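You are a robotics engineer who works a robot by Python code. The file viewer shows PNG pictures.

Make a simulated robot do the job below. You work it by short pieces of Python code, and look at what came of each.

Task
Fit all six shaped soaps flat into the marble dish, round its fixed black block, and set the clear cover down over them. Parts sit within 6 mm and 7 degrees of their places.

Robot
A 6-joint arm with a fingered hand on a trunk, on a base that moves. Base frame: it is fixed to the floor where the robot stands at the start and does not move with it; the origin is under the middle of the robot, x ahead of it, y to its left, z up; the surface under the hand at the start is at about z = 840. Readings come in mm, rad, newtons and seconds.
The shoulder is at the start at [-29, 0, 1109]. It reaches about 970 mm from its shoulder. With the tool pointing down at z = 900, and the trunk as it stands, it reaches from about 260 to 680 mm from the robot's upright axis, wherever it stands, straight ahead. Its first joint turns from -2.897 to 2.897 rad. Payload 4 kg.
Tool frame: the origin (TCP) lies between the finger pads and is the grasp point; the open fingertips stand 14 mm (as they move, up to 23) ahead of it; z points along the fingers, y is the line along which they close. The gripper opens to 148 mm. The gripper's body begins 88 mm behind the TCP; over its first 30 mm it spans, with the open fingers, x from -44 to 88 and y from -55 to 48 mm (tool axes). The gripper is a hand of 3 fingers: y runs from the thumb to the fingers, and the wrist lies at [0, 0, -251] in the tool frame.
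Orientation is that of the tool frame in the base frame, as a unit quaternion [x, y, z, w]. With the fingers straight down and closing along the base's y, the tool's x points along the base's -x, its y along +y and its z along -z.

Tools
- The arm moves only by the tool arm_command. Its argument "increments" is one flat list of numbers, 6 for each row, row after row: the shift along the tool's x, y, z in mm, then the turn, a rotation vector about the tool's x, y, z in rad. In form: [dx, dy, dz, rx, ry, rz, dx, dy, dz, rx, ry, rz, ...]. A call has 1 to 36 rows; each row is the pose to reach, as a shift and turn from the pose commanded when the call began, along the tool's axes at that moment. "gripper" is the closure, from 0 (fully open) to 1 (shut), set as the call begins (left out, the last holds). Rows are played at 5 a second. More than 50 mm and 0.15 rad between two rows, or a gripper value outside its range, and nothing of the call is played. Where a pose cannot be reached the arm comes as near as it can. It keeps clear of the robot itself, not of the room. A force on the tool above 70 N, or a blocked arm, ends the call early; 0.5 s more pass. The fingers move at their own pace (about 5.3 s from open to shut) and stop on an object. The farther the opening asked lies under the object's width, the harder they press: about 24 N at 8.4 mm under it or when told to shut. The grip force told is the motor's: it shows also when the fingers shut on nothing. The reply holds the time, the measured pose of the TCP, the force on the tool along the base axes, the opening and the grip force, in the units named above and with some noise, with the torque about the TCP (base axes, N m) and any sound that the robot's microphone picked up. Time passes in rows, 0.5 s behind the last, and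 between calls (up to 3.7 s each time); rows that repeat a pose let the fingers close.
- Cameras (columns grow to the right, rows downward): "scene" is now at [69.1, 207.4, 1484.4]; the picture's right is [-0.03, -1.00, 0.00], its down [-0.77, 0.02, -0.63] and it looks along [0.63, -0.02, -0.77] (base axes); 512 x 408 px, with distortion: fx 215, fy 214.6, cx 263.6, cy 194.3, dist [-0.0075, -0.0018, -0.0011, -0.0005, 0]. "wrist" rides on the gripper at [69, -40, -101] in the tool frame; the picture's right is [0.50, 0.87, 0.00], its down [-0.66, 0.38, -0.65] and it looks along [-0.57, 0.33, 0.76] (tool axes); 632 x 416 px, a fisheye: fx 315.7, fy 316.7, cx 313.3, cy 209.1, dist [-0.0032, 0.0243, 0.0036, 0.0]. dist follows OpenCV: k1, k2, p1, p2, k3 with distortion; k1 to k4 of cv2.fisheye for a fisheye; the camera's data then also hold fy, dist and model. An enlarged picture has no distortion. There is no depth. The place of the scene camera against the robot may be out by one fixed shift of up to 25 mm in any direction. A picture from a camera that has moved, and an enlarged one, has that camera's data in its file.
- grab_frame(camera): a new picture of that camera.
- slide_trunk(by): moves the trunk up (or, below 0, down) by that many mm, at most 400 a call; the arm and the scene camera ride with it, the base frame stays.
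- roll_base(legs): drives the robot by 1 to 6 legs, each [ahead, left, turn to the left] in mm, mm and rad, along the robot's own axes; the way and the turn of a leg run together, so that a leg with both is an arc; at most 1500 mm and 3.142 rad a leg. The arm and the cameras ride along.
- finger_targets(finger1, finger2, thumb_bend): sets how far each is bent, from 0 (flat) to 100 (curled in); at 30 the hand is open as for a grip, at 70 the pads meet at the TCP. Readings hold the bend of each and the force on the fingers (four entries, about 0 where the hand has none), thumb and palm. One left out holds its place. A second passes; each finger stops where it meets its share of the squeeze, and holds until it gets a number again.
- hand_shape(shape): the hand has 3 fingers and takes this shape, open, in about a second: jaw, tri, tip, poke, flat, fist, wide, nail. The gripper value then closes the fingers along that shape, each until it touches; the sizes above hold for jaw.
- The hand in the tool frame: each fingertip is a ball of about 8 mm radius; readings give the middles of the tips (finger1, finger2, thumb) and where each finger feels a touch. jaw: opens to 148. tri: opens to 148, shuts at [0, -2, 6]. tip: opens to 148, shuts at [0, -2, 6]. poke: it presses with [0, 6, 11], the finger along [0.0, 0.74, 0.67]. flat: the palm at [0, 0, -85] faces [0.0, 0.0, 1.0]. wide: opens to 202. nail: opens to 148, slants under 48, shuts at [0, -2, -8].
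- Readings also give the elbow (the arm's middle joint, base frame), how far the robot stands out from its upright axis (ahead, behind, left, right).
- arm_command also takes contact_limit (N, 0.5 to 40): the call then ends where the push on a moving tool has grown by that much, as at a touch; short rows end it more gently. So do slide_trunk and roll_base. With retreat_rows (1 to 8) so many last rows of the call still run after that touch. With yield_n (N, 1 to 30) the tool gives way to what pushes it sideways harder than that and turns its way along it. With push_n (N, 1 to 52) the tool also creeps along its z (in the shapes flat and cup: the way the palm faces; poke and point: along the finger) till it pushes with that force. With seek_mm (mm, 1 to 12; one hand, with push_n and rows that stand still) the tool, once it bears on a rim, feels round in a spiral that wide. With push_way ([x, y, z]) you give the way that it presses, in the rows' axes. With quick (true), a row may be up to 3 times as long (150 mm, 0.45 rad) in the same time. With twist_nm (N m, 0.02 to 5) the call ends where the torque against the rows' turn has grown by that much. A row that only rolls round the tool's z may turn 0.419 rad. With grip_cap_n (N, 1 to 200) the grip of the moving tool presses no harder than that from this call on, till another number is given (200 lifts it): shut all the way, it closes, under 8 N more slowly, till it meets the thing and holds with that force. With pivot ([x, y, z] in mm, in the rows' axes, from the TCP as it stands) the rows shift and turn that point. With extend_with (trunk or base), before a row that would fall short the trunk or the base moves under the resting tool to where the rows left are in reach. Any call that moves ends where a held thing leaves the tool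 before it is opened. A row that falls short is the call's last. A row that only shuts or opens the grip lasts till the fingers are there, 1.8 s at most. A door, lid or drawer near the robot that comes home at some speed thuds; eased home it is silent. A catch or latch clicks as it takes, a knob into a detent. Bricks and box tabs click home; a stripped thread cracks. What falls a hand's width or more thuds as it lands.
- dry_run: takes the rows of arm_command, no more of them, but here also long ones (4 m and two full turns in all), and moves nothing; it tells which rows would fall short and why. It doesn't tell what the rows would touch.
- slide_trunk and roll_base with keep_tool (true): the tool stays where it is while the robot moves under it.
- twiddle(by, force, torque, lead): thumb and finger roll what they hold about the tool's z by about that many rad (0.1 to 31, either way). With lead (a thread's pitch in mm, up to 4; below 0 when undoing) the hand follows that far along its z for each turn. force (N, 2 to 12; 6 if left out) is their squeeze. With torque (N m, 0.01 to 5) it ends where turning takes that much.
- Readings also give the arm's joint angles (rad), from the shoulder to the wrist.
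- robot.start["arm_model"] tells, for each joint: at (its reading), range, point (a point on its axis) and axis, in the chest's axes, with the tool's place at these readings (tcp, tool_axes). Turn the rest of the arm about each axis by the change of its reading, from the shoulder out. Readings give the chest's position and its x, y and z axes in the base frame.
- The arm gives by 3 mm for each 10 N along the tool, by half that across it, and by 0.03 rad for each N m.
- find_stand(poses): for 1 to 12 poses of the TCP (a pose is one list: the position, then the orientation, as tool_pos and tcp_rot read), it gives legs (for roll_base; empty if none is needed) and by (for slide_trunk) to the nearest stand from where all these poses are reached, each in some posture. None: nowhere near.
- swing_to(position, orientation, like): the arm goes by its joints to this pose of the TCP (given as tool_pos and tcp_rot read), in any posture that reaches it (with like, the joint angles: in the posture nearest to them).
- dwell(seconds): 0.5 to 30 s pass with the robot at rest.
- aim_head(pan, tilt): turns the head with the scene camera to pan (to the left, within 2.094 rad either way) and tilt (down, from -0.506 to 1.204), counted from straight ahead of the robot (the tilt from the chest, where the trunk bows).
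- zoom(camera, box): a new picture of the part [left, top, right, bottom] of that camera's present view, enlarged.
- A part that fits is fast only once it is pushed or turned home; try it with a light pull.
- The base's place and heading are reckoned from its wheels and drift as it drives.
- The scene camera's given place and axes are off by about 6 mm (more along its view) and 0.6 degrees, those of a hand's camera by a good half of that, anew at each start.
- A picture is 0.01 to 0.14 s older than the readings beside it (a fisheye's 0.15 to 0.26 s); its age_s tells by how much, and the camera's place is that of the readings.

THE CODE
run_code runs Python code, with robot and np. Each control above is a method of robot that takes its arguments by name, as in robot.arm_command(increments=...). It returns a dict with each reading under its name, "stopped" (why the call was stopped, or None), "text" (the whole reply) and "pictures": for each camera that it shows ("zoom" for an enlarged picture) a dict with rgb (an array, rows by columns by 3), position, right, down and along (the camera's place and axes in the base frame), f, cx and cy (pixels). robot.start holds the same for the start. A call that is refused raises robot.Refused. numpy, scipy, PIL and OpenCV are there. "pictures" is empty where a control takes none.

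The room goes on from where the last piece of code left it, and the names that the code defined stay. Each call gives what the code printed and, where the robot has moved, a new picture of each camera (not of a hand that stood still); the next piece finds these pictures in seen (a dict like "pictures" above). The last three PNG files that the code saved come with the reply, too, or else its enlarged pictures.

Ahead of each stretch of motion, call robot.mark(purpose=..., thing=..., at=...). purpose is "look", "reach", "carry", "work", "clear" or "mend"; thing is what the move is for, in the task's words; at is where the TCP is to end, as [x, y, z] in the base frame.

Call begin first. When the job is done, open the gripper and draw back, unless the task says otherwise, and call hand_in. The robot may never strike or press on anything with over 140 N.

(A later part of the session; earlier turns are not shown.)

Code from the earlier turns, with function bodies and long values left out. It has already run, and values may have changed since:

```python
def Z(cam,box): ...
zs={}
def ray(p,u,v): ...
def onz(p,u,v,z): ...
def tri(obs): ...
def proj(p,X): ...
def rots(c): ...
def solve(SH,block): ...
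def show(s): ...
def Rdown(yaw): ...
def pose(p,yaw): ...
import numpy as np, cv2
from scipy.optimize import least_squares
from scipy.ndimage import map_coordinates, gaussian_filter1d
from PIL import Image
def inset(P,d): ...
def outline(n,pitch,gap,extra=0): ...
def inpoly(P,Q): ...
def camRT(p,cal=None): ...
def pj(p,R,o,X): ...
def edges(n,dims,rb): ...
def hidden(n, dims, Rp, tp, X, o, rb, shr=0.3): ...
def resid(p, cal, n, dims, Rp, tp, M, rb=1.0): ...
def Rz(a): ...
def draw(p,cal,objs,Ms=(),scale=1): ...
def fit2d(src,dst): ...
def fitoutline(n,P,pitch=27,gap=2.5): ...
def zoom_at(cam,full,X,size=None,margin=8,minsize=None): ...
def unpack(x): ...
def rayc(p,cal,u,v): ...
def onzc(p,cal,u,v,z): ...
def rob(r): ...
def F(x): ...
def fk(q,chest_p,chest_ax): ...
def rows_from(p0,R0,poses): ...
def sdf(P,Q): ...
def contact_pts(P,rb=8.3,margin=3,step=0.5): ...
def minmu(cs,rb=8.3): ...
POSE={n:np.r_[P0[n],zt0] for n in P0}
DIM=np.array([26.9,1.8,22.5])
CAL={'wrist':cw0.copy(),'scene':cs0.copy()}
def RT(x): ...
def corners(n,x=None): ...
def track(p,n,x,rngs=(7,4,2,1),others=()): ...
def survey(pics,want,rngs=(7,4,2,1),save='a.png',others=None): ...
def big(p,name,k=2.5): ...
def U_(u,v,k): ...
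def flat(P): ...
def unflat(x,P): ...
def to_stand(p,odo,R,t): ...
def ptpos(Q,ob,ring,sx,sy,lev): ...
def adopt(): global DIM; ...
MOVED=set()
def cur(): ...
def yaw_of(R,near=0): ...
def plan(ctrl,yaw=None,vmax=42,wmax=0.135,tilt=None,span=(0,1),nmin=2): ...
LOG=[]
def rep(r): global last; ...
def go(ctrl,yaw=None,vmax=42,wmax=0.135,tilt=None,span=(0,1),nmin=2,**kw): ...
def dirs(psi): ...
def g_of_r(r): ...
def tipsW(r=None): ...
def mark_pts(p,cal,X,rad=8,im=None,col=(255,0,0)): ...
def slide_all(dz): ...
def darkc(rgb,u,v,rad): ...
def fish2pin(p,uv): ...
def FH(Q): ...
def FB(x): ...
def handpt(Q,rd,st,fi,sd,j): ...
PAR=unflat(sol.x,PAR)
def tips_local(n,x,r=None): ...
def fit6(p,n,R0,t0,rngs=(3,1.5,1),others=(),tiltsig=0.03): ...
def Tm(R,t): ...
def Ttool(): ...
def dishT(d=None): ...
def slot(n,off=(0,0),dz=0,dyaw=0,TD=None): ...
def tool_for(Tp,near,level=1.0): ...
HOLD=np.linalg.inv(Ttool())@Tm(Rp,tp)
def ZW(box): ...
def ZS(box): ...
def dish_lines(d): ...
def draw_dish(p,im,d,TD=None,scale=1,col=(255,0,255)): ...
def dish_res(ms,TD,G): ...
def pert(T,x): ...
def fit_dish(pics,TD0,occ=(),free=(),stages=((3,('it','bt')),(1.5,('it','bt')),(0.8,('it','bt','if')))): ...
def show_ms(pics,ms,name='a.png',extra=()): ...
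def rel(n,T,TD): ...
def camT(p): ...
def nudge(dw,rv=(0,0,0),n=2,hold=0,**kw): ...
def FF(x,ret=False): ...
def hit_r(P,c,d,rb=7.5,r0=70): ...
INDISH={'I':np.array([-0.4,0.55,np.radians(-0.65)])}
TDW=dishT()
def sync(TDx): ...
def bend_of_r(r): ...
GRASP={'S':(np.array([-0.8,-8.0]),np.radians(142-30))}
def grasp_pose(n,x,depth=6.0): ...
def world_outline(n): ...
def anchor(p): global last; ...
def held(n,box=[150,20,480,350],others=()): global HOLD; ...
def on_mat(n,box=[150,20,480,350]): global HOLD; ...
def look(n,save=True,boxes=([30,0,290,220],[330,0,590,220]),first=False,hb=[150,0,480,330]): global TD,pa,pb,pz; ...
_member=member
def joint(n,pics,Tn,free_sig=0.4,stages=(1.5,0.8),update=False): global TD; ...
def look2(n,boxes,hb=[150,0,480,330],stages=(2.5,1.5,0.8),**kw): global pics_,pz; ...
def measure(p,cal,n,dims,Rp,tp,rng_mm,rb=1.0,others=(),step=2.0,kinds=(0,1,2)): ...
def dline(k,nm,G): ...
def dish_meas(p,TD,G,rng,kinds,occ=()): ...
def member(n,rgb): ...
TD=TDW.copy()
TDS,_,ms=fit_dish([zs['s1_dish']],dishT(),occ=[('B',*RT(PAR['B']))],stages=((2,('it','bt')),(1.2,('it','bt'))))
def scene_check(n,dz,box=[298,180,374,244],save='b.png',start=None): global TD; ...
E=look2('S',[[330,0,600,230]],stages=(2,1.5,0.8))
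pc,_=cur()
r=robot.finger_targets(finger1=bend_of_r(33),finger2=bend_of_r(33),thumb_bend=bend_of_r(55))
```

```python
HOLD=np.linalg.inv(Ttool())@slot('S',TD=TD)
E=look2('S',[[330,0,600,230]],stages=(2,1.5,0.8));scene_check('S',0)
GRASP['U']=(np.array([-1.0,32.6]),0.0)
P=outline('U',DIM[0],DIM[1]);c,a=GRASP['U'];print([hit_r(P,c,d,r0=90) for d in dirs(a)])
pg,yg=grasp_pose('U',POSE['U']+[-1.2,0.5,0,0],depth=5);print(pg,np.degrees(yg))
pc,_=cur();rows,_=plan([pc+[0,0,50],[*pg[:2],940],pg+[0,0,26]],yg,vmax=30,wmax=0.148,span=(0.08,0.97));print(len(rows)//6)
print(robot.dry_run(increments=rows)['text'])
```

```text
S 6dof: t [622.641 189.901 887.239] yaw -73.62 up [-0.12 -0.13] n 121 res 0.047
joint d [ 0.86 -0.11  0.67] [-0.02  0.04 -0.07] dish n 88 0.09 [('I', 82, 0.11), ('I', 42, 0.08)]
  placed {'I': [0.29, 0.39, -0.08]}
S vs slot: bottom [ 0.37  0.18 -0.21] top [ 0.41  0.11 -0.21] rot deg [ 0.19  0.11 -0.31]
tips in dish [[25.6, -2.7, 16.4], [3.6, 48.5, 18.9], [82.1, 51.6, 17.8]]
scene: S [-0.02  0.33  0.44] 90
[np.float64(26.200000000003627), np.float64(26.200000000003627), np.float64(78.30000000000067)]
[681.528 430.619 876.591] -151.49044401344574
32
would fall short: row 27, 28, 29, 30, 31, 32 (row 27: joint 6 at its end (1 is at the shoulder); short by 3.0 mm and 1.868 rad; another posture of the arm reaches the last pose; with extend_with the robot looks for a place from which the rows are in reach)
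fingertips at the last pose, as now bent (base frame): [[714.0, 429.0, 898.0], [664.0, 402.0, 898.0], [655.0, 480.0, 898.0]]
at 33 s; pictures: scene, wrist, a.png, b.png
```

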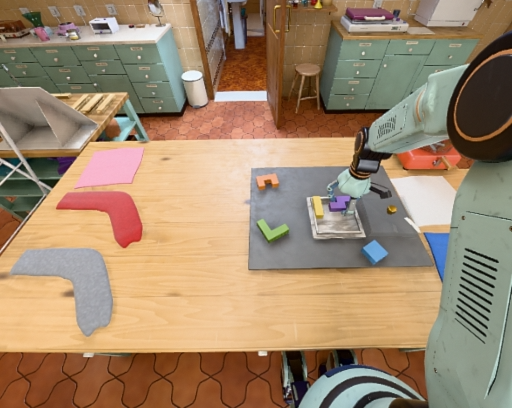

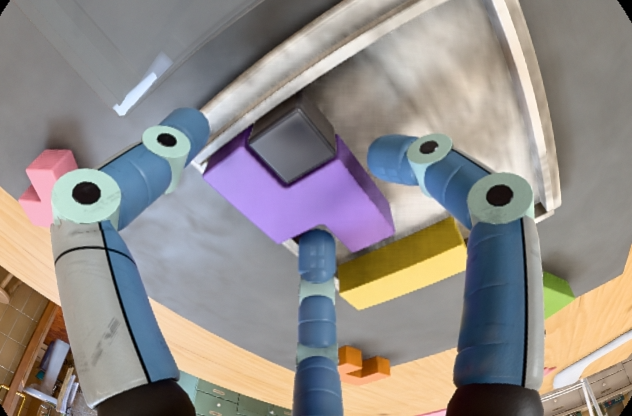

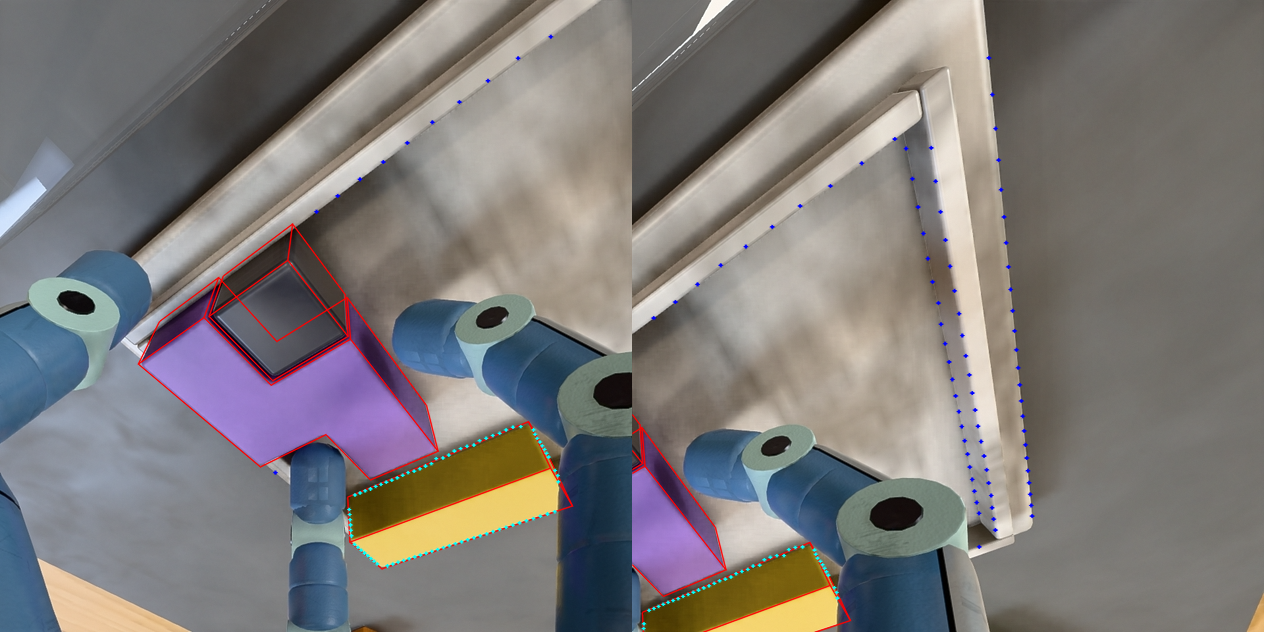

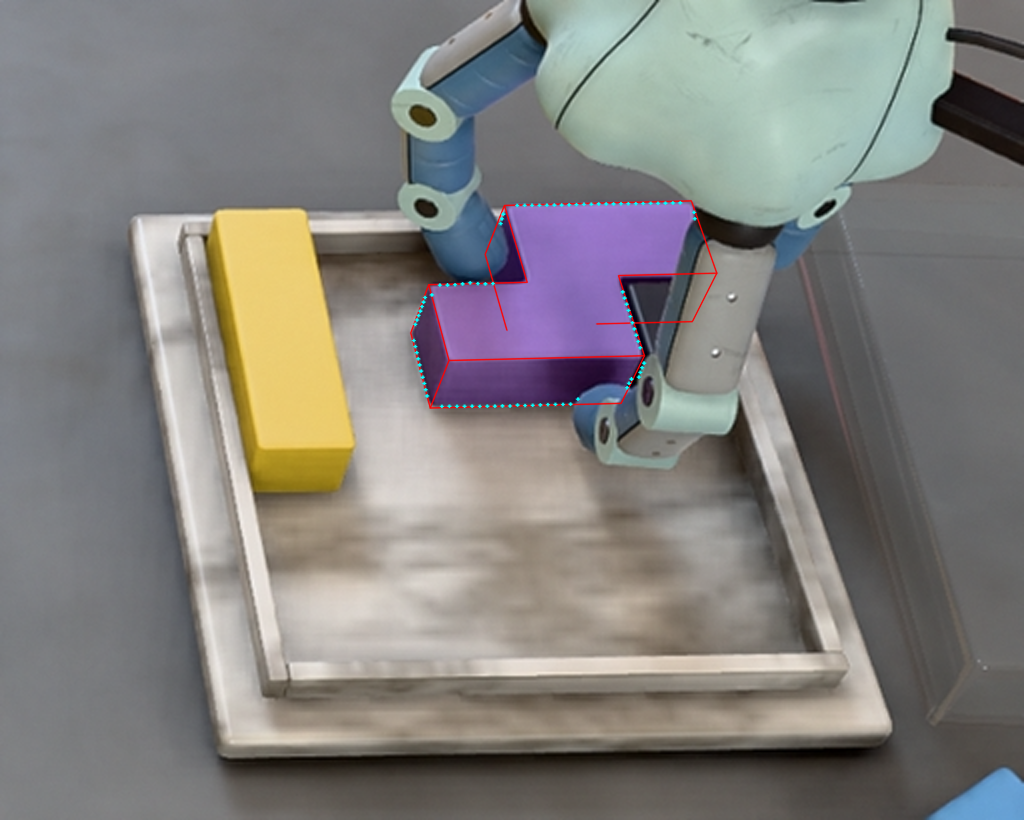

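```python
INDISH['S']=np.array([0.3,0.2,np.radians(-0.1)]);INDISH['I']=np.array([-0.2,0.5,np.radians(-0.5)]);MOVED.add('S')
def rows_from(p0,R0,poses):
    out=[];prev=np.zeros(3)
    for p,R in poses:
        v=(R0.inv()*R).as_rotvec();a=np.linalg.norm(v)
        if a>1e-6:
            v2=v*(a-2*np.pi)/a
            if np.linalg.norm(v2-prev)<np.linalg.norm(v-prev): v=v2
        prev=v;out+=list(R0.inv().apply(np.array(p)-p0))+list(v)
    return [float(v) for v in out]
GRASP['U']=(np.array([0,33.5]),0.0)
pg,yg=grasp_pose('U',POSE['U']+[-1.2,0.5,0,0],depth=5)
pc,_=cur();ctrl=[pc+[0,0,55],[*pg[:2],940],pg+[0,0,24]]
rows,_=plan(ctrl,yg,vmax=30,wmax=0.146,span=(0.08,0.97))
txt=robot.dry_run(increments=rows)['text'];print(txt)
if txt.startswith('every'):
    robot.mark(purpose='reach',thing='orange U soap',at=pg.tolist())
    r=go(ctrl,yg,vmax=30,wmax=0.146,span=(0.08,0.97))
    r=robot.finger_targets(thumb_bend=30);rep(r)
```

```text
every row is in reach
fingertips at the last pose, as now bent (base frame): [[714.0, 428.0, 896.0], [664.0, 400.0, 896.0], [654.0, 478.0, 896.0]]
t 39.6 stop None pos [681.  428.7 901.6] yaw -151.29 tilt [0.22 0.06 0.  ] F [0.0, 1.1, -0.5] w 63.3 grip 0.0
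  bend [56.0, 56.0, 45.0] ff [0.0, 0.0, 0.0, 0.1, 0.1, 0.0] tips [[28.2, 16.9, 5.2], [-28.8, 16.7, 6.1], [0.4, -56.2, 6.1]] q [-0.244, 0.909, 0.0, 0.948, -0.037, 1.141, 1.621] chest [72.3, 76.9, 1112.8]
   {"joints allow a turn about the tool's z of": [1.396, -4.538]}
  rows 33 aim [681.079 429.351 900.591] -151.49
t 40.6 stop None pos [681.  428.7 902.1] yaw -151.29 tilt [ 0.25 -0.05  0.  ] F [0.4, 1.0, -0.8] w 63.2 grip 0.1
  bend [56.0, 56.0, 46.0] ff [0.1, 0.0, 0.0, 0.1, 0.0, 0.0] tips [[28.2, 16.9, 5.2], [-28.8, 16.7, 6.1], [0.0, -55.7, 7.1]] q [-0.244, 0.909, 0.0, 0.949, -0.037, 1.141, 1.62] chest [72.2, 76.9, 1112.8]
   {'mean force': [-0.19, 0.08, 0.11]}
at 41 s; pictures: scene, wrist
```

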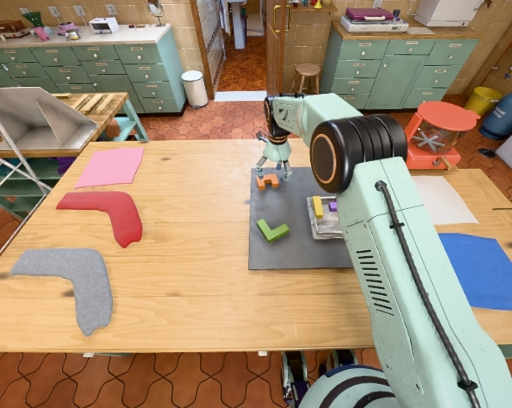

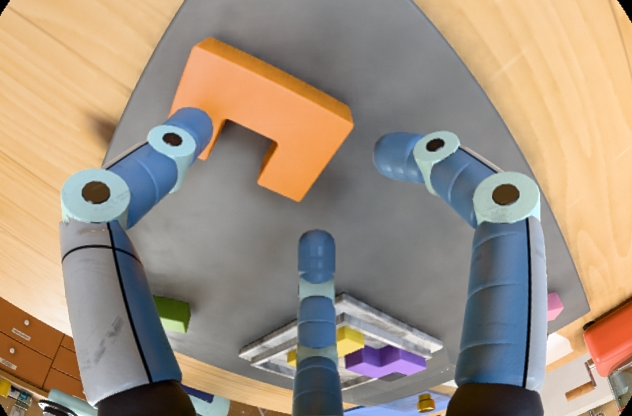

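```python
x=on_mat('U',box=[90,10,450,300])
pg,yg=grasp_pose('U',x,depth=4.5);print(pg,np.degrees(yg),cur()[0]);print(LOG[-1]['text'])
```

```text
U [664.299 457.907  -2.646 876.711] moved [-1.99  -0.381 -0.106  1.22 ] 142 0.081
tips in piece frame [[-29.9, 50.1, 20.3], [27.1, 50.1, 19.4], [-1.4, -22.4, 18.7]] dist [12.745 12.025 -8.718]
[680.234 428.44  878.311] -151.5967872534894 [681.598 429.402 902.27 ]
time_s: 40.6
tool_pos: [681.0, 428.7, 902.1]
tcp_rot: [0.969, 0.248, 0.001, -0.002]
ft_force: [0.4, 1.0, -0.8]
mean force: [-0.19, 0.08, 0.11]
moment: [-0.03, 0.0, -0.03]
gripper_width: 63.2
finger_force: 0.1
shape: fingers
bend: [56.0, 56.0, 46.0]
finger forces: [0.1, 0.0, 0.0, 0.1, 0.0, 0.0]
fingertips: [[28.2, 16.9, 5.2], [-28.8, 16.7, 6.1], [0.0, -55.7, 7.1]]
joint angles: [-0.244, 0.909, 0.0, 0.949, -0.037, 1.141, 1.62]
elbow: [400.1, 256.9, 1263.2]
trunk travel left (down, up): [-260.0, 57.0]
robot x, y, heading: [131.3, 93.4, 0.299]
stands out: [711.0, 288.0, 337.0, 260.0]
chest position: [72.2, 76.9, 1112.8]
chest axes: [[0.9467, 0.2867, -0.1467], [-0.2899, 0.9571, 0.0], [0.1404, 0.0425, 0.9892]]
head pan, tilt: [-0.026, 0.887]
at 41 s; pictures: a.png
```

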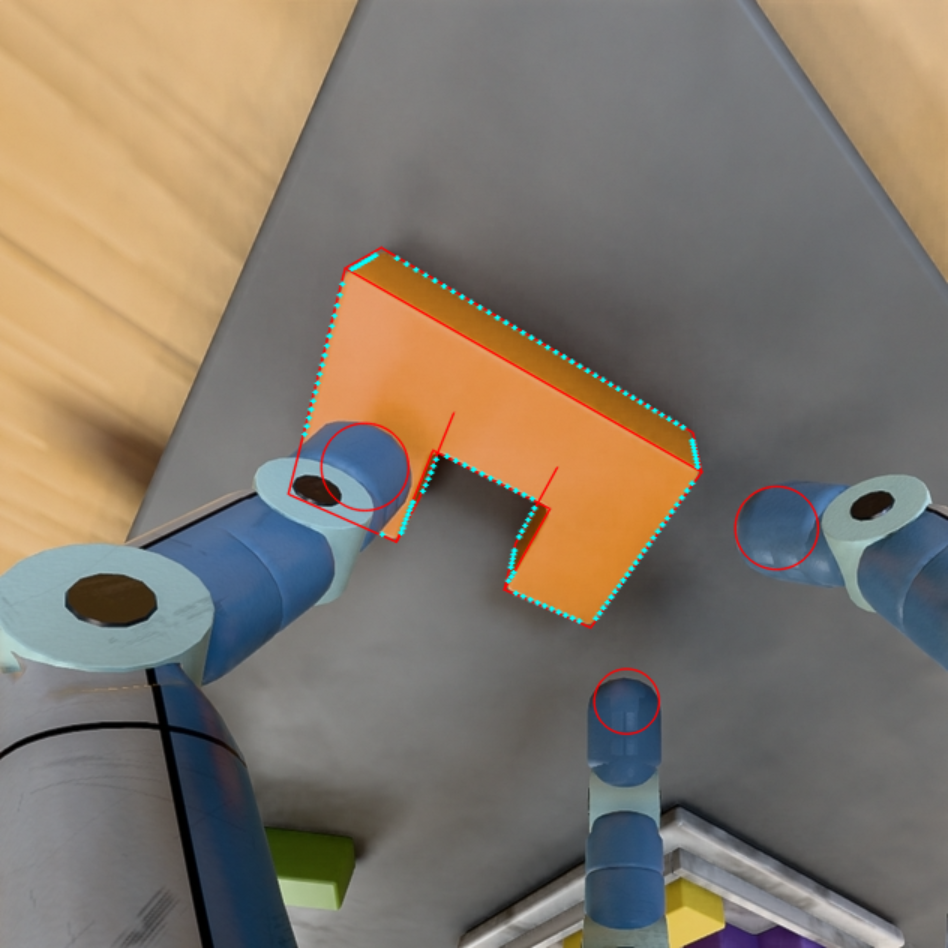

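```python
r=go([[*pg[:2],897.3]],yg,vmax=2)
```

```text
t 41.9 stop None pos [678.6 429.1 898.2] yaw -151.87 tilt [ 0.25 -0.06  0.  ] F [-0.1, 0.3, -0.4] w 64.7 grip 0.0
  bend [56.0, 56.0, 46.0] ff [0.0, 0.1, 0.0, 0.0, 0.0, 0.0] tips [[28.2, 16.9, 5.2], [-28.8, 16.7, 6.1], [0.6, -58.0, 6.7]] q [-0.244, 0.908, 0.0, 0.965, -0.037, 1.126, 1.63] chest [72.3, 76.9, 1112.8]
   {"joints allow a turn about the tool's z of": [1.396, -4.538]}
  rows 4 aim [680.234 428.44  897.3  ] -151.60
at 42 s; pictures: scene, wrist
```

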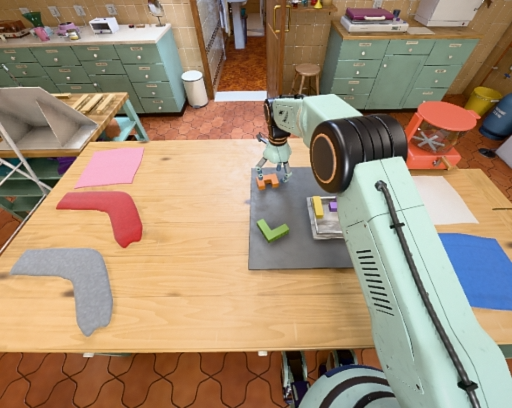

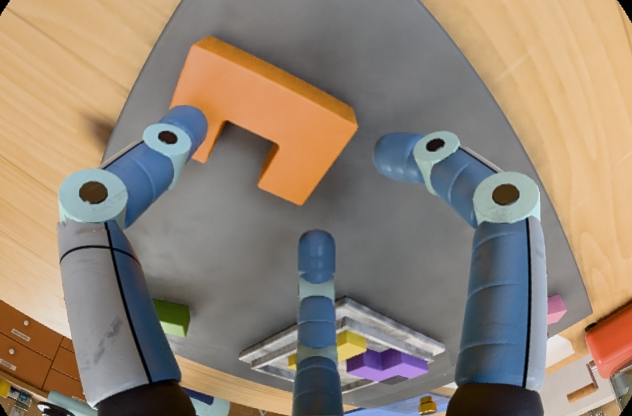

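```python
r=robot.finger_targets(finger1=56.4,finger2=56.4,thumb_bend=30.5);rep(r)
```

```text
t 42.8 stop None pos [678.6 429.1 898.3] yaw -151.87 tilt [ 0.25 -0.06  0.  ] F [0.2, 0.2, -0.5] w 68.2 grip 0.1
  bend [56.0, 56.0, 46.0] ff [0.1, 0.1, 0.1, 0.1, 0.1, 0.0] tips [[28.2, 16.9, 5.2], [-28.8, 16.7, 6.1], [-0.5, -60.7, 8.1]] q [-0.244, 0.908, 0.0, 0.965, -0.037, 1.126, 1.63] chest [72.2, 76.9, 1112.8]
   {'mean force': [0.08, 0.23, -0.12]}
at 43 s; pictures: scene, wrist
```

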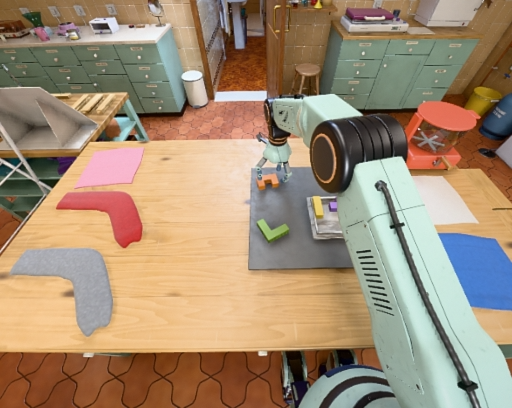

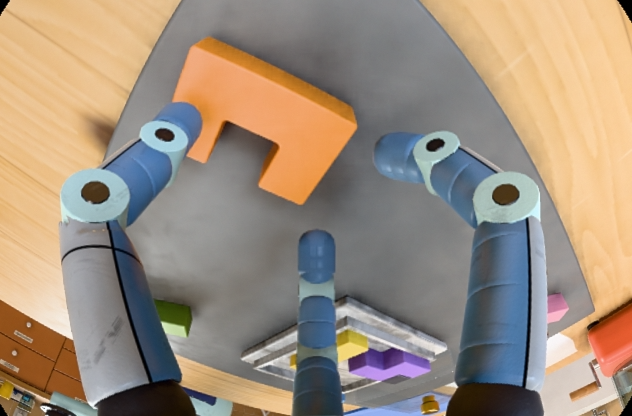

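```python
for k in range(6):
    r=robot.dwell(seconds=1.5);print(r['time_s'],r['fingertips'][2],r['bend'],r['finger forces'])
    if r['fingertips'][2][1]<-79.8: break
rep(r)
```

```text
44.3 [0.1, -65.2, 8.4] [56.0, 56.0, 46.0] [0.0, 0.1, 0.0, 0.0, 0.0, 0.1]
45.8 [0.6, -69.7, 8.5] [56.0, 56.0, 46.0] [0.1, 0.0, 0.0, 0.0, 0.1, 0.1]
47.3 [-0.2, -77.4, 7.2] [56.0, 56.0, 34.0] [0.0, 0.1, 0.0, 0.1, 0.1, 0.1]
48.8 [0.4, -88.4, 3.7] [56.0, 56.0, 30.0] [0.0, 0.1, 0.1, 0.1, 0.0, 0.1]
t 48.8 stop None pos [678.6 429.1 898.3] yaw -151.87 tilt [ 0.25 -0.06  0.  ] F [-0.2, -0.3, 0.3] w 93.9 grip 0.0
  bend [56.0, 56.0, 30.0] ff [0.0, 0.1, 0.1, 0.1, 0.0, 0.1] tips [[28.2, 16.9, 5.2], [-28.8, 16.7, 6.1], [0.4, -88.4, 3.7]] q [-0.244, 0.908, 0.0, 0.965, -0.037, 1.126, 1.63] chest [72.2, 76.9, 1112.8]
   {'mean force': [-0.13, 0.29, 0.11]}
at 49 s; pictures: scene, wrist
```

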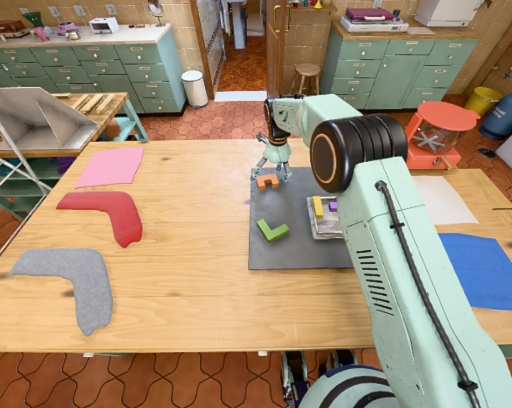

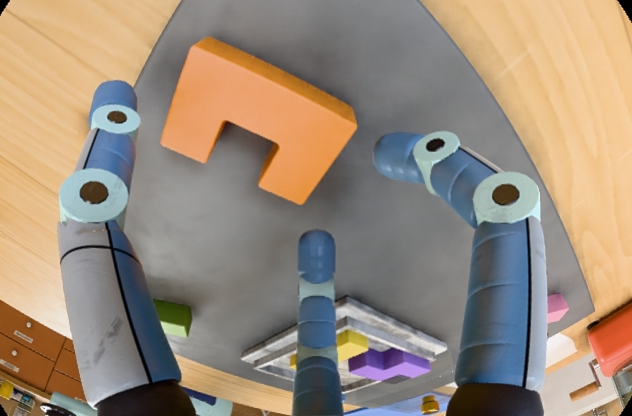

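```python
x=on_mat('U',box=[70,10,450,300])
pg,yg=grasp_pose('U',x,depth=5);print(pg,np.degrees(yg),cur()[0])
r=go([pg+[0,0,12],pg],yg,vmax=8,grip_cap_n=9,contact_limit=5)
x=on_mat('U',box=[70,10,450,300])
```

```text
U [664.848 456.387  -2.646 877.652] moved [ 0.549 -1.52   0.018  0.941] 150 0.083
tips in piece frame [[-28.1, 49.9, 16.4], [28.9, 49.4, 15.3], [-0.7, -55.5, 18.1]] dist [12.015 11.82  17.303]
[680.792 426.925 878.752] -151.57876885637492 [680.431 427.429 899.2  ]
t 50.1 stop None pos [679.3 428.  875.9] yaw -151.40 tilt [-0.22 -0.06  0.  ] F [0.0, 0.6, -0.2] w 93.4 grip 0.1
  bend [56.0, 56.0, 31.0] ff [0.1, 0.0, 0.0, 0.1, 0.0, 0.1] tips [[28.2, 16.9, 5.2], [-28.8, 16.7, 6.1], [0.4, -88.4, 3.7]] q [-0.244, 0.937, 0.0, 0.969, -0.044, 1.094, 1.628] chest [72.2, 76.8, 1112.8]
   {"joints allow a turn about the tool's z of": [1.396, -4.538]}
  rows 4 aim [680.792 426.925 878.752] -151.58
U [663.568 455.89   -2.645 874.467] moved [-1.28  -0.497  0.022 -3.185] 152 0.081
tips in piece frame [[-28.6, 50.7, -3.2], [28.4, 50.6, -4.1], [-0.6, -54.5, -1.9]] dist [12.94  12.779 16.331]
at 50 s; pictures: scene, wrist, a.png
```

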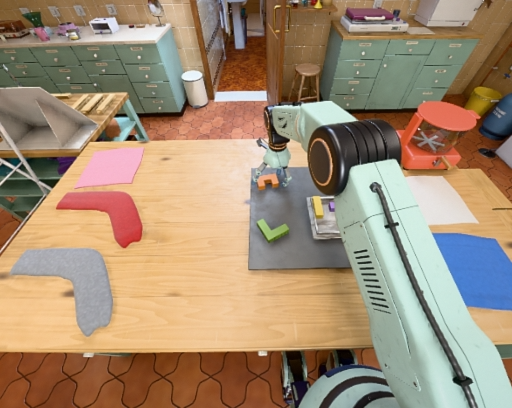

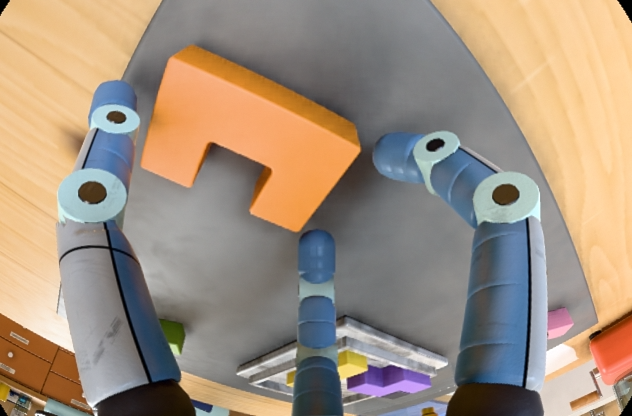

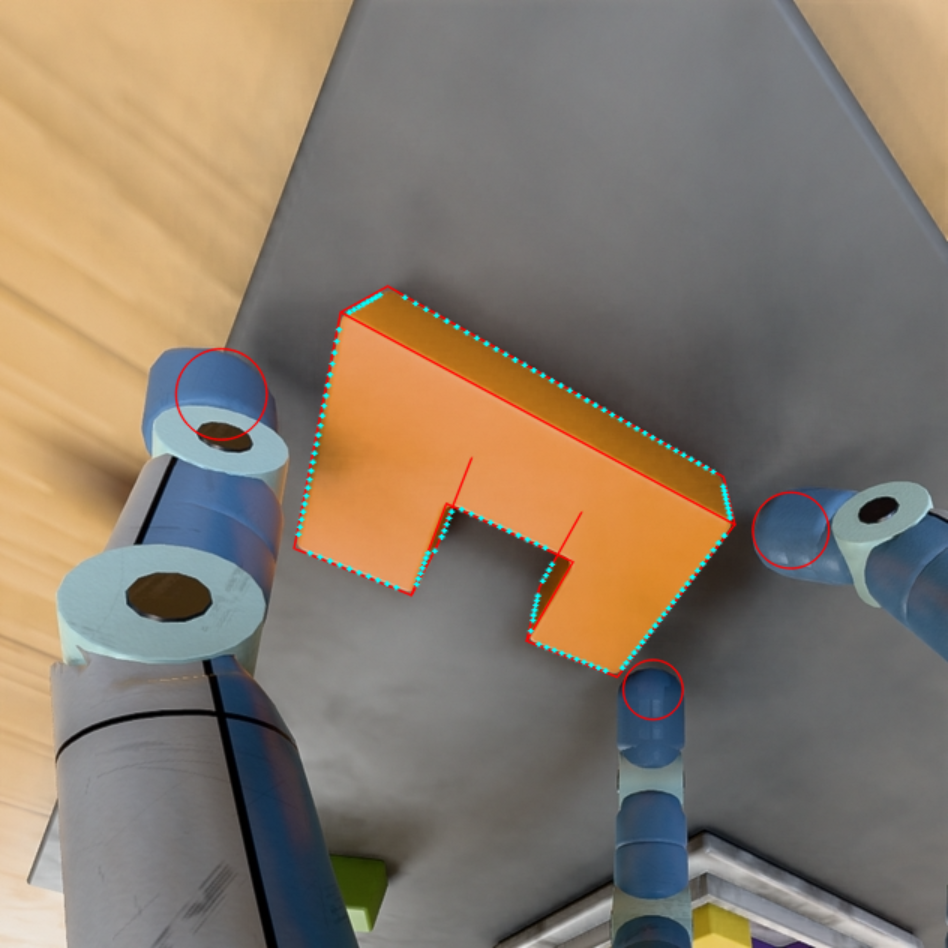

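```python
r=nudge([0,0,-1.6],n=1)
r=robot.finger_targets(finger1=66,finger2=66,thumb_bend=35);rep(r)
for k in range(5):
    if min(r['finger forces'][0],r['finger forces'][1])>1.5: break
    r=robot.dwell(seconds=0.8);rep(r)
```

```text
t 50.7 stop None pos [678.5 426.8 874.2] yaw -151.40 tilt [-0.22 -0.06  0.  ] F [-0.4, 0.4, 0.8] w 93.4 grip 0.1
  bend [56.0, 56.0, 31.0] ff [0.0, 0.1, 0.0, 0.1, 0.0, 0.0] tips [[28.2, 16.9, 5.2], [-28.8, 16.7, 6.1], [0.4, -88.4, 3.7]] q [-0.244, 0.939, 0.0, 0.97, -0.044, 1.093, 1.628] chest [72.2, 76.9, 1112.8]
   {"joints allow a turn about the tool's z of": [1.396, -4.538]}
t 52.0 stop None pos [678.5 426.7 874.3] yaw -151.40 tilt [-0.22 -0.06  0.  ] F [-0.9, -0.3, -0.8] w 78.7 grip 2.1
  bend [61.0, 60.0, 36.0] ff [0.7, 1.1, 0.1, 0.0, 1.6, 0.1] tips [[20.0, 12.1, 8.7], [-21.3, 11.4, 8.3], [0.0, -79.5, 5.4]] q [-0.244, 0.939, 0.0, 0.97, -0.044, 1.093, 1.628] chest [72.2, 76.8, 1112.8]
   {'mean force': [-0.16, 0.03, 0.0], 'touch': [[19.8, 4.8, 8.1], [-20.7, 6.4, 8.2], [0.0, -72.0, 2.8]]}
t 52.8 stop None pos [678.4 426.9 874.4] yaw -151.40 tilt [-0.22 -0.06  0.  ] F [-0.8, 0.6, 0.5] w 78.7 grip 1.8
  bend [62.0, 62.0, 35.0] ff [1.4, 1.3, 0.1, 0.0, 2.8, 0.0] tips [[19.0, 11.3, 7.9], [-18.8, 10.4, 7.8], [-0.1, -81.1, 5.0]] q [-0.244, 0.939, 0.0, 0.97, -0.042, 1.093, 1.627] chest [72.2, 76.9, 1112.8]
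   {'mean force': [0.29, -0.37, 0.2], 'touch': [[18.8, 4.4, 7.5], [-19.5, 3.9, 7.0], [0.2, -73.1, 2.5]]}
t 53.6 stop None pos [678.4 426.8 874.4] yaw -151.40 tilt [-0.22 -0.06  0.  ] F [0.0, 0.4, 1.3] w 78.7 grip 2.1
  bend [62.0, 62.0, 35.0] ff [1.3, 1.2, 0.0, 0.0, 2.8, 0.0] tips [[19.0, 11.3, 7.9], [-18.8, 10.4, 7.8], [-0.1, -81.1, 5.0]] q [-0.244, 0.939, 0.0, 0.97, -0.042, 1.093, 1.628] chest [72.2, 76.9, 1112.8]
   {'mean force': [-0.22, 0.03, 0.19], 'touch': [[18.2, 4.0, 8.4], [-18.8, 3.5, 8.1], [-0.7, -72.4, 1.5]]}
t 54.4 stop None pos [678.4 426.8 874.4] yaw -151.40 tilt [-0.22 -0.06  0.  ] F [1.0, -0.4, 0.1] w 78.7 grip 2.3
  bend [62.0, 62.0, 35.0] ff [1.3, 1.2, 0.0, 0.1, 2.9, 0.0] tips [[19.0, 11.3, 7.9], [-18.8, 10.4, 7.8], [-0.1, -81.1, 5.0]] q [-0.244, 0.939, 0.0, 0.97, -0.042, 1.093, 1.628] chest [72.2, 76.9, 1112.8]
   {'mean force': [-0.62, 0.16, 0.14], 'touch': [[18.8, 4.4, 8.3], [-19.4, 3.8, 7.7], [-0.1, -73.1, 2.3]]}
t 55.2 stop None pos [678.4 426.8 874.4] yaw -151.40 tilt [-0.22 -0.06  0.  ] F [-0.4, 0.2, 0.5] w 78.7 grip 2.5
  bend [62.0, 62.0, 35.0] ff [1.3, 1.2, 0.0, 0.1, 2.8, 0.0] tips [[19.0, 11.3, 7.9], [-18.8, 10.4, 7.8], [-0.1, -81.1, 5.0]] q [-0.244, 0.939, 0.0, 0.97, -0.042, 1.093, 1.628] chest [72.2, 76.9, 1112.8]
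   {'mean force': [-0.38, -0.06, 0.24], 'touch': [[18.4, 4.5, 8.4], [-18.9, 3.8, 8.4], [0.4, -73.0, 2.0]]}
t 56.0 stop None pos [678.4 426.8 874.4] yaw -151.40 tilt [-0.22 -0.06  0.  ] F [-0.7, 0.2, 0.3] w 78.7 grip 2.6
  bend [62.0, 62.0, 35.0] ff [1.3, 1.2, 0.0, 0.1, 2.8, 0.1] tips [[19.0, 11.3, 7.9], [-18.8, 10.4, 7.8], [-0.1, -81.1, 5.0]] q [-0.244, 0.939, 0.0, 0.97, -0.042, 1.093, 1.628] chest [72.2, 76.9, 1112.8]
   {'mean force': [-0.06, -0.09, 0.22], 'touch': [[19.3, 3.9, 8.3], [-18.8, 3.7, 8.1], [0.8, -73.4, 1.7]]}
at 56 s; pictures: scene, wrist
```

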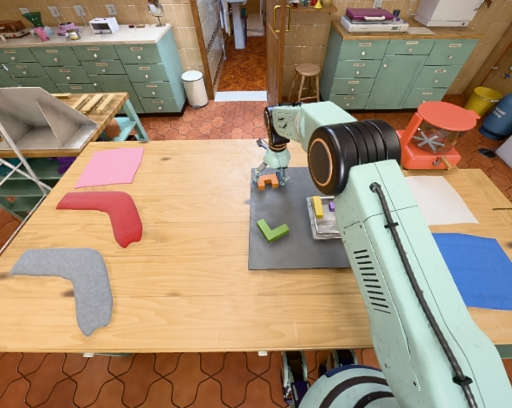

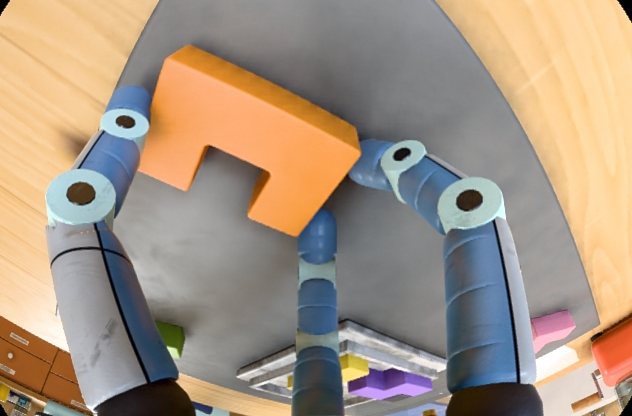

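```python
r=robot.finger_targets(finger1=66,finger2=66,thumb_bend=40);rep(r)
pz,Rp,tp,M=held('U',box=[70,10,450,300]);print((tipsW()-tp)@Rp)
```

```text
t 56.8 stop None pos [678.5 426.7 874.2] yaw -151.40 tilt [-0.19 -0.17  0.  ] F [0.2, -0.2, 0.0] w 76.9 grip 5.2
  bend [64.0, 65.0, 36.0] ff [1.1, 4.0, 0.0, 0.0, 4.8, 0.0] tips [[16.1, 9.7, 7.4], [-14.2, 9.4, 6.0], [-0.1, -80.9, 3.3]] q [-0.244, 0.939, 0.0, 0.97, -0.044, 1.091, 1.628] chest [72.2, 76.8, 1112.8]
   {'mean force': [0.08, -0.22, -0.2], 'touch': [[15.9, 3.6, 6.7], [-13.9, 4.4, 6.1], [-0.5, -73.1, 0.8]]}
U 6dof: t [665.135 457.732 876.287] yaw -150.40 up [0.38 0.13] n 195 res 0.104
[[-14.138  44.457  -8.961]
 [ 16.158  43.569  -7.73 ]
 [  0.335 -46.451  -5.236]]
at 57 s; pictures: scene, wrist, 171_zoom.png
```

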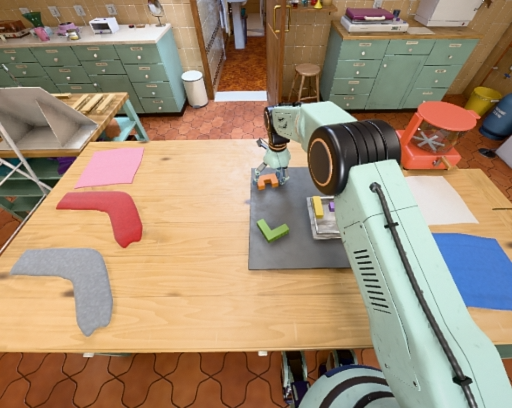

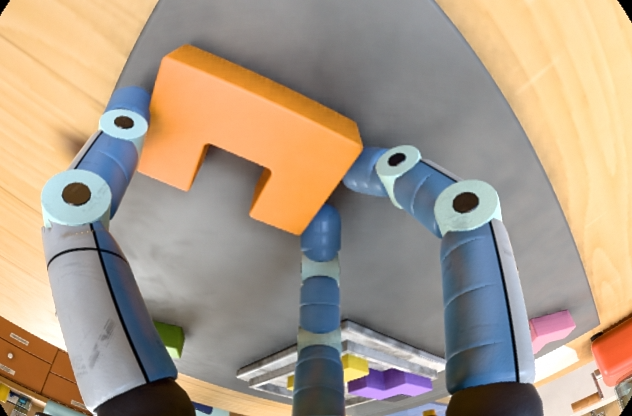

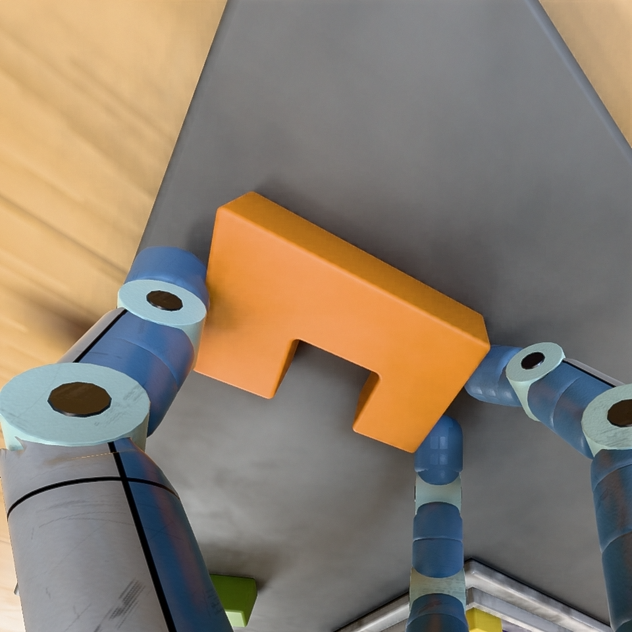

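```python
TDW[:3,3]=[577.3,203.8,866.0]
pt,yt,tl=tool_for(slot('U',off=(0,0.2),dz=28,TD=TDW),-1.3,level=0);print(pt,np.degrees(yt),np.degrees(tl))
pc,_=cur()
robot.mark(purpose='carry',thing='orange U soap',at=(pt-[0,0,26]).tolist())
r=go([pc+[0,0,62],[*pt[:2],940],pt],yt,vmax=22,wmax=0.13,tilt=tl,span=(0.12,0.92))
TD=TDW.copy()
```

```text
[632.163 232.04  913.813] -74.40403363254526 [ 0. -0. -0.]
t 60.7 stop None pos [631.3 232.4 913.2] yaw -74.31 tilt [ 0.  0. -0.] F [0.2, -0.4, -0.1] w 76.8 grip 4.6
  bend [64.0, 65.0, 36.0] ff [0.9, 4.2, 0.0, 0.1, 4.9, 0.0] tips [[17.9, 9.2, 7.1], [-13.8, 9.4, 6.1], [-0.1, -80.9, 3.3]] q [0.024, 0.552, 0.0, 1.614, 0.002, 0.826, -0.005] chest [72.3, 76.9, 1112.8]
   {'touch': [[17.7, 2.3, 7.3], [-13.8, 3.3, 6.3], [0.2, -73.6, 1.3]], "joints allow a turn about the tool's z of": [2.967, -2.967]}
  rows 18 aim [632.163 232.04  913.813] -74.40
at 61 s; pictures: scene, wrist
```

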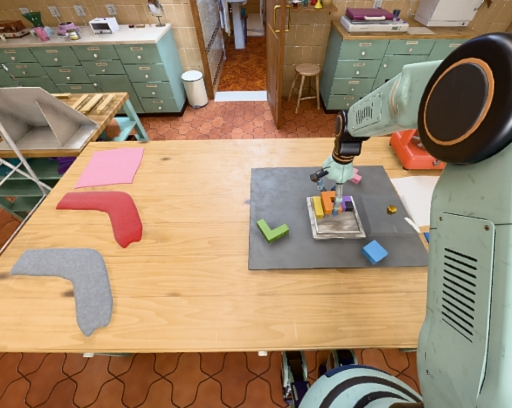

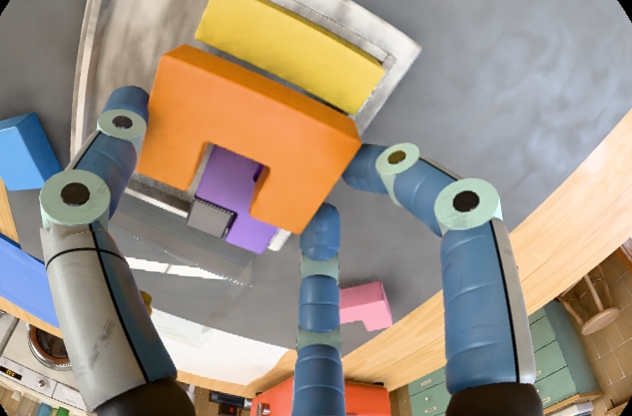

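```python
E=look2('U',[[50,0,230,200],[180,0,440,170]],hb=[120,20,390,270]);scene_check('U',E[2,3])
T=Ttool()@HOLD;M=measure(pz,CAL['wrist'],'U',DIM,T[:3,:3],T[:3,3],1,step=1.5)
rr=resid(pz,CAL['wrist'],'U',DIM,T[:3,:3],T[:3,3],M)
print({int(k):(int((M[:,0]==k).sum()),round(float(np.median(rr[M[:,0]==k])),2)) for k in np.unique(M[:,0])})
Image.fromarray(draw(pz,CAL['wrist'],[('U',DIM,T[:3,:3],T[:3,3])],[M],scale=2)).save('c.png')
```

```text
U 6dof: t [598.081 224.419 916.457] yaw -72.57 up [-0.53  2.13] n 193 res 0.104
joint d [ 0.94 -2.27 -1.  ] [ 0.28 -0.01 -0.04] dish n 101 0.06 [('I', 73, 0.09), ('S', 40, 0.03), ('I', 22, 0.03), ('S', 15, 0.06), ('I', 85, 0.09), ('S', 22, 0.03)]
  placed {'I': [-0.81, 0.66, -0.47], 'S': [-0.05, 0.31, 0.04]}
U vs slot: bottom [-2.57 -0.4  29.76] top [-3.49 -0.32 29.74] rot deg [-0.21 -2.45  0.76]
tips in dish [[-31.9, 70.3, 42.5], [-0.2, 70.0, 43.7], [-15.5, -20.1, 46.4]]
scene: U [-2.9  -1.53  0.85] 110
{0: (14, 0.01), 1: (13, 0.09), 3: (15, 0.02), 5: (13, 0.1), 6: (30, -0.01), 10: (7, 0.19), 12: (7, 0.27), 15: (48, 0.11), 16: (11, -0.15), 18: (11, 0.12), 19: (11, 0.12), 21: (11, -0.17)}
at 61 s; pictures: a.png, b.png, c.png
```

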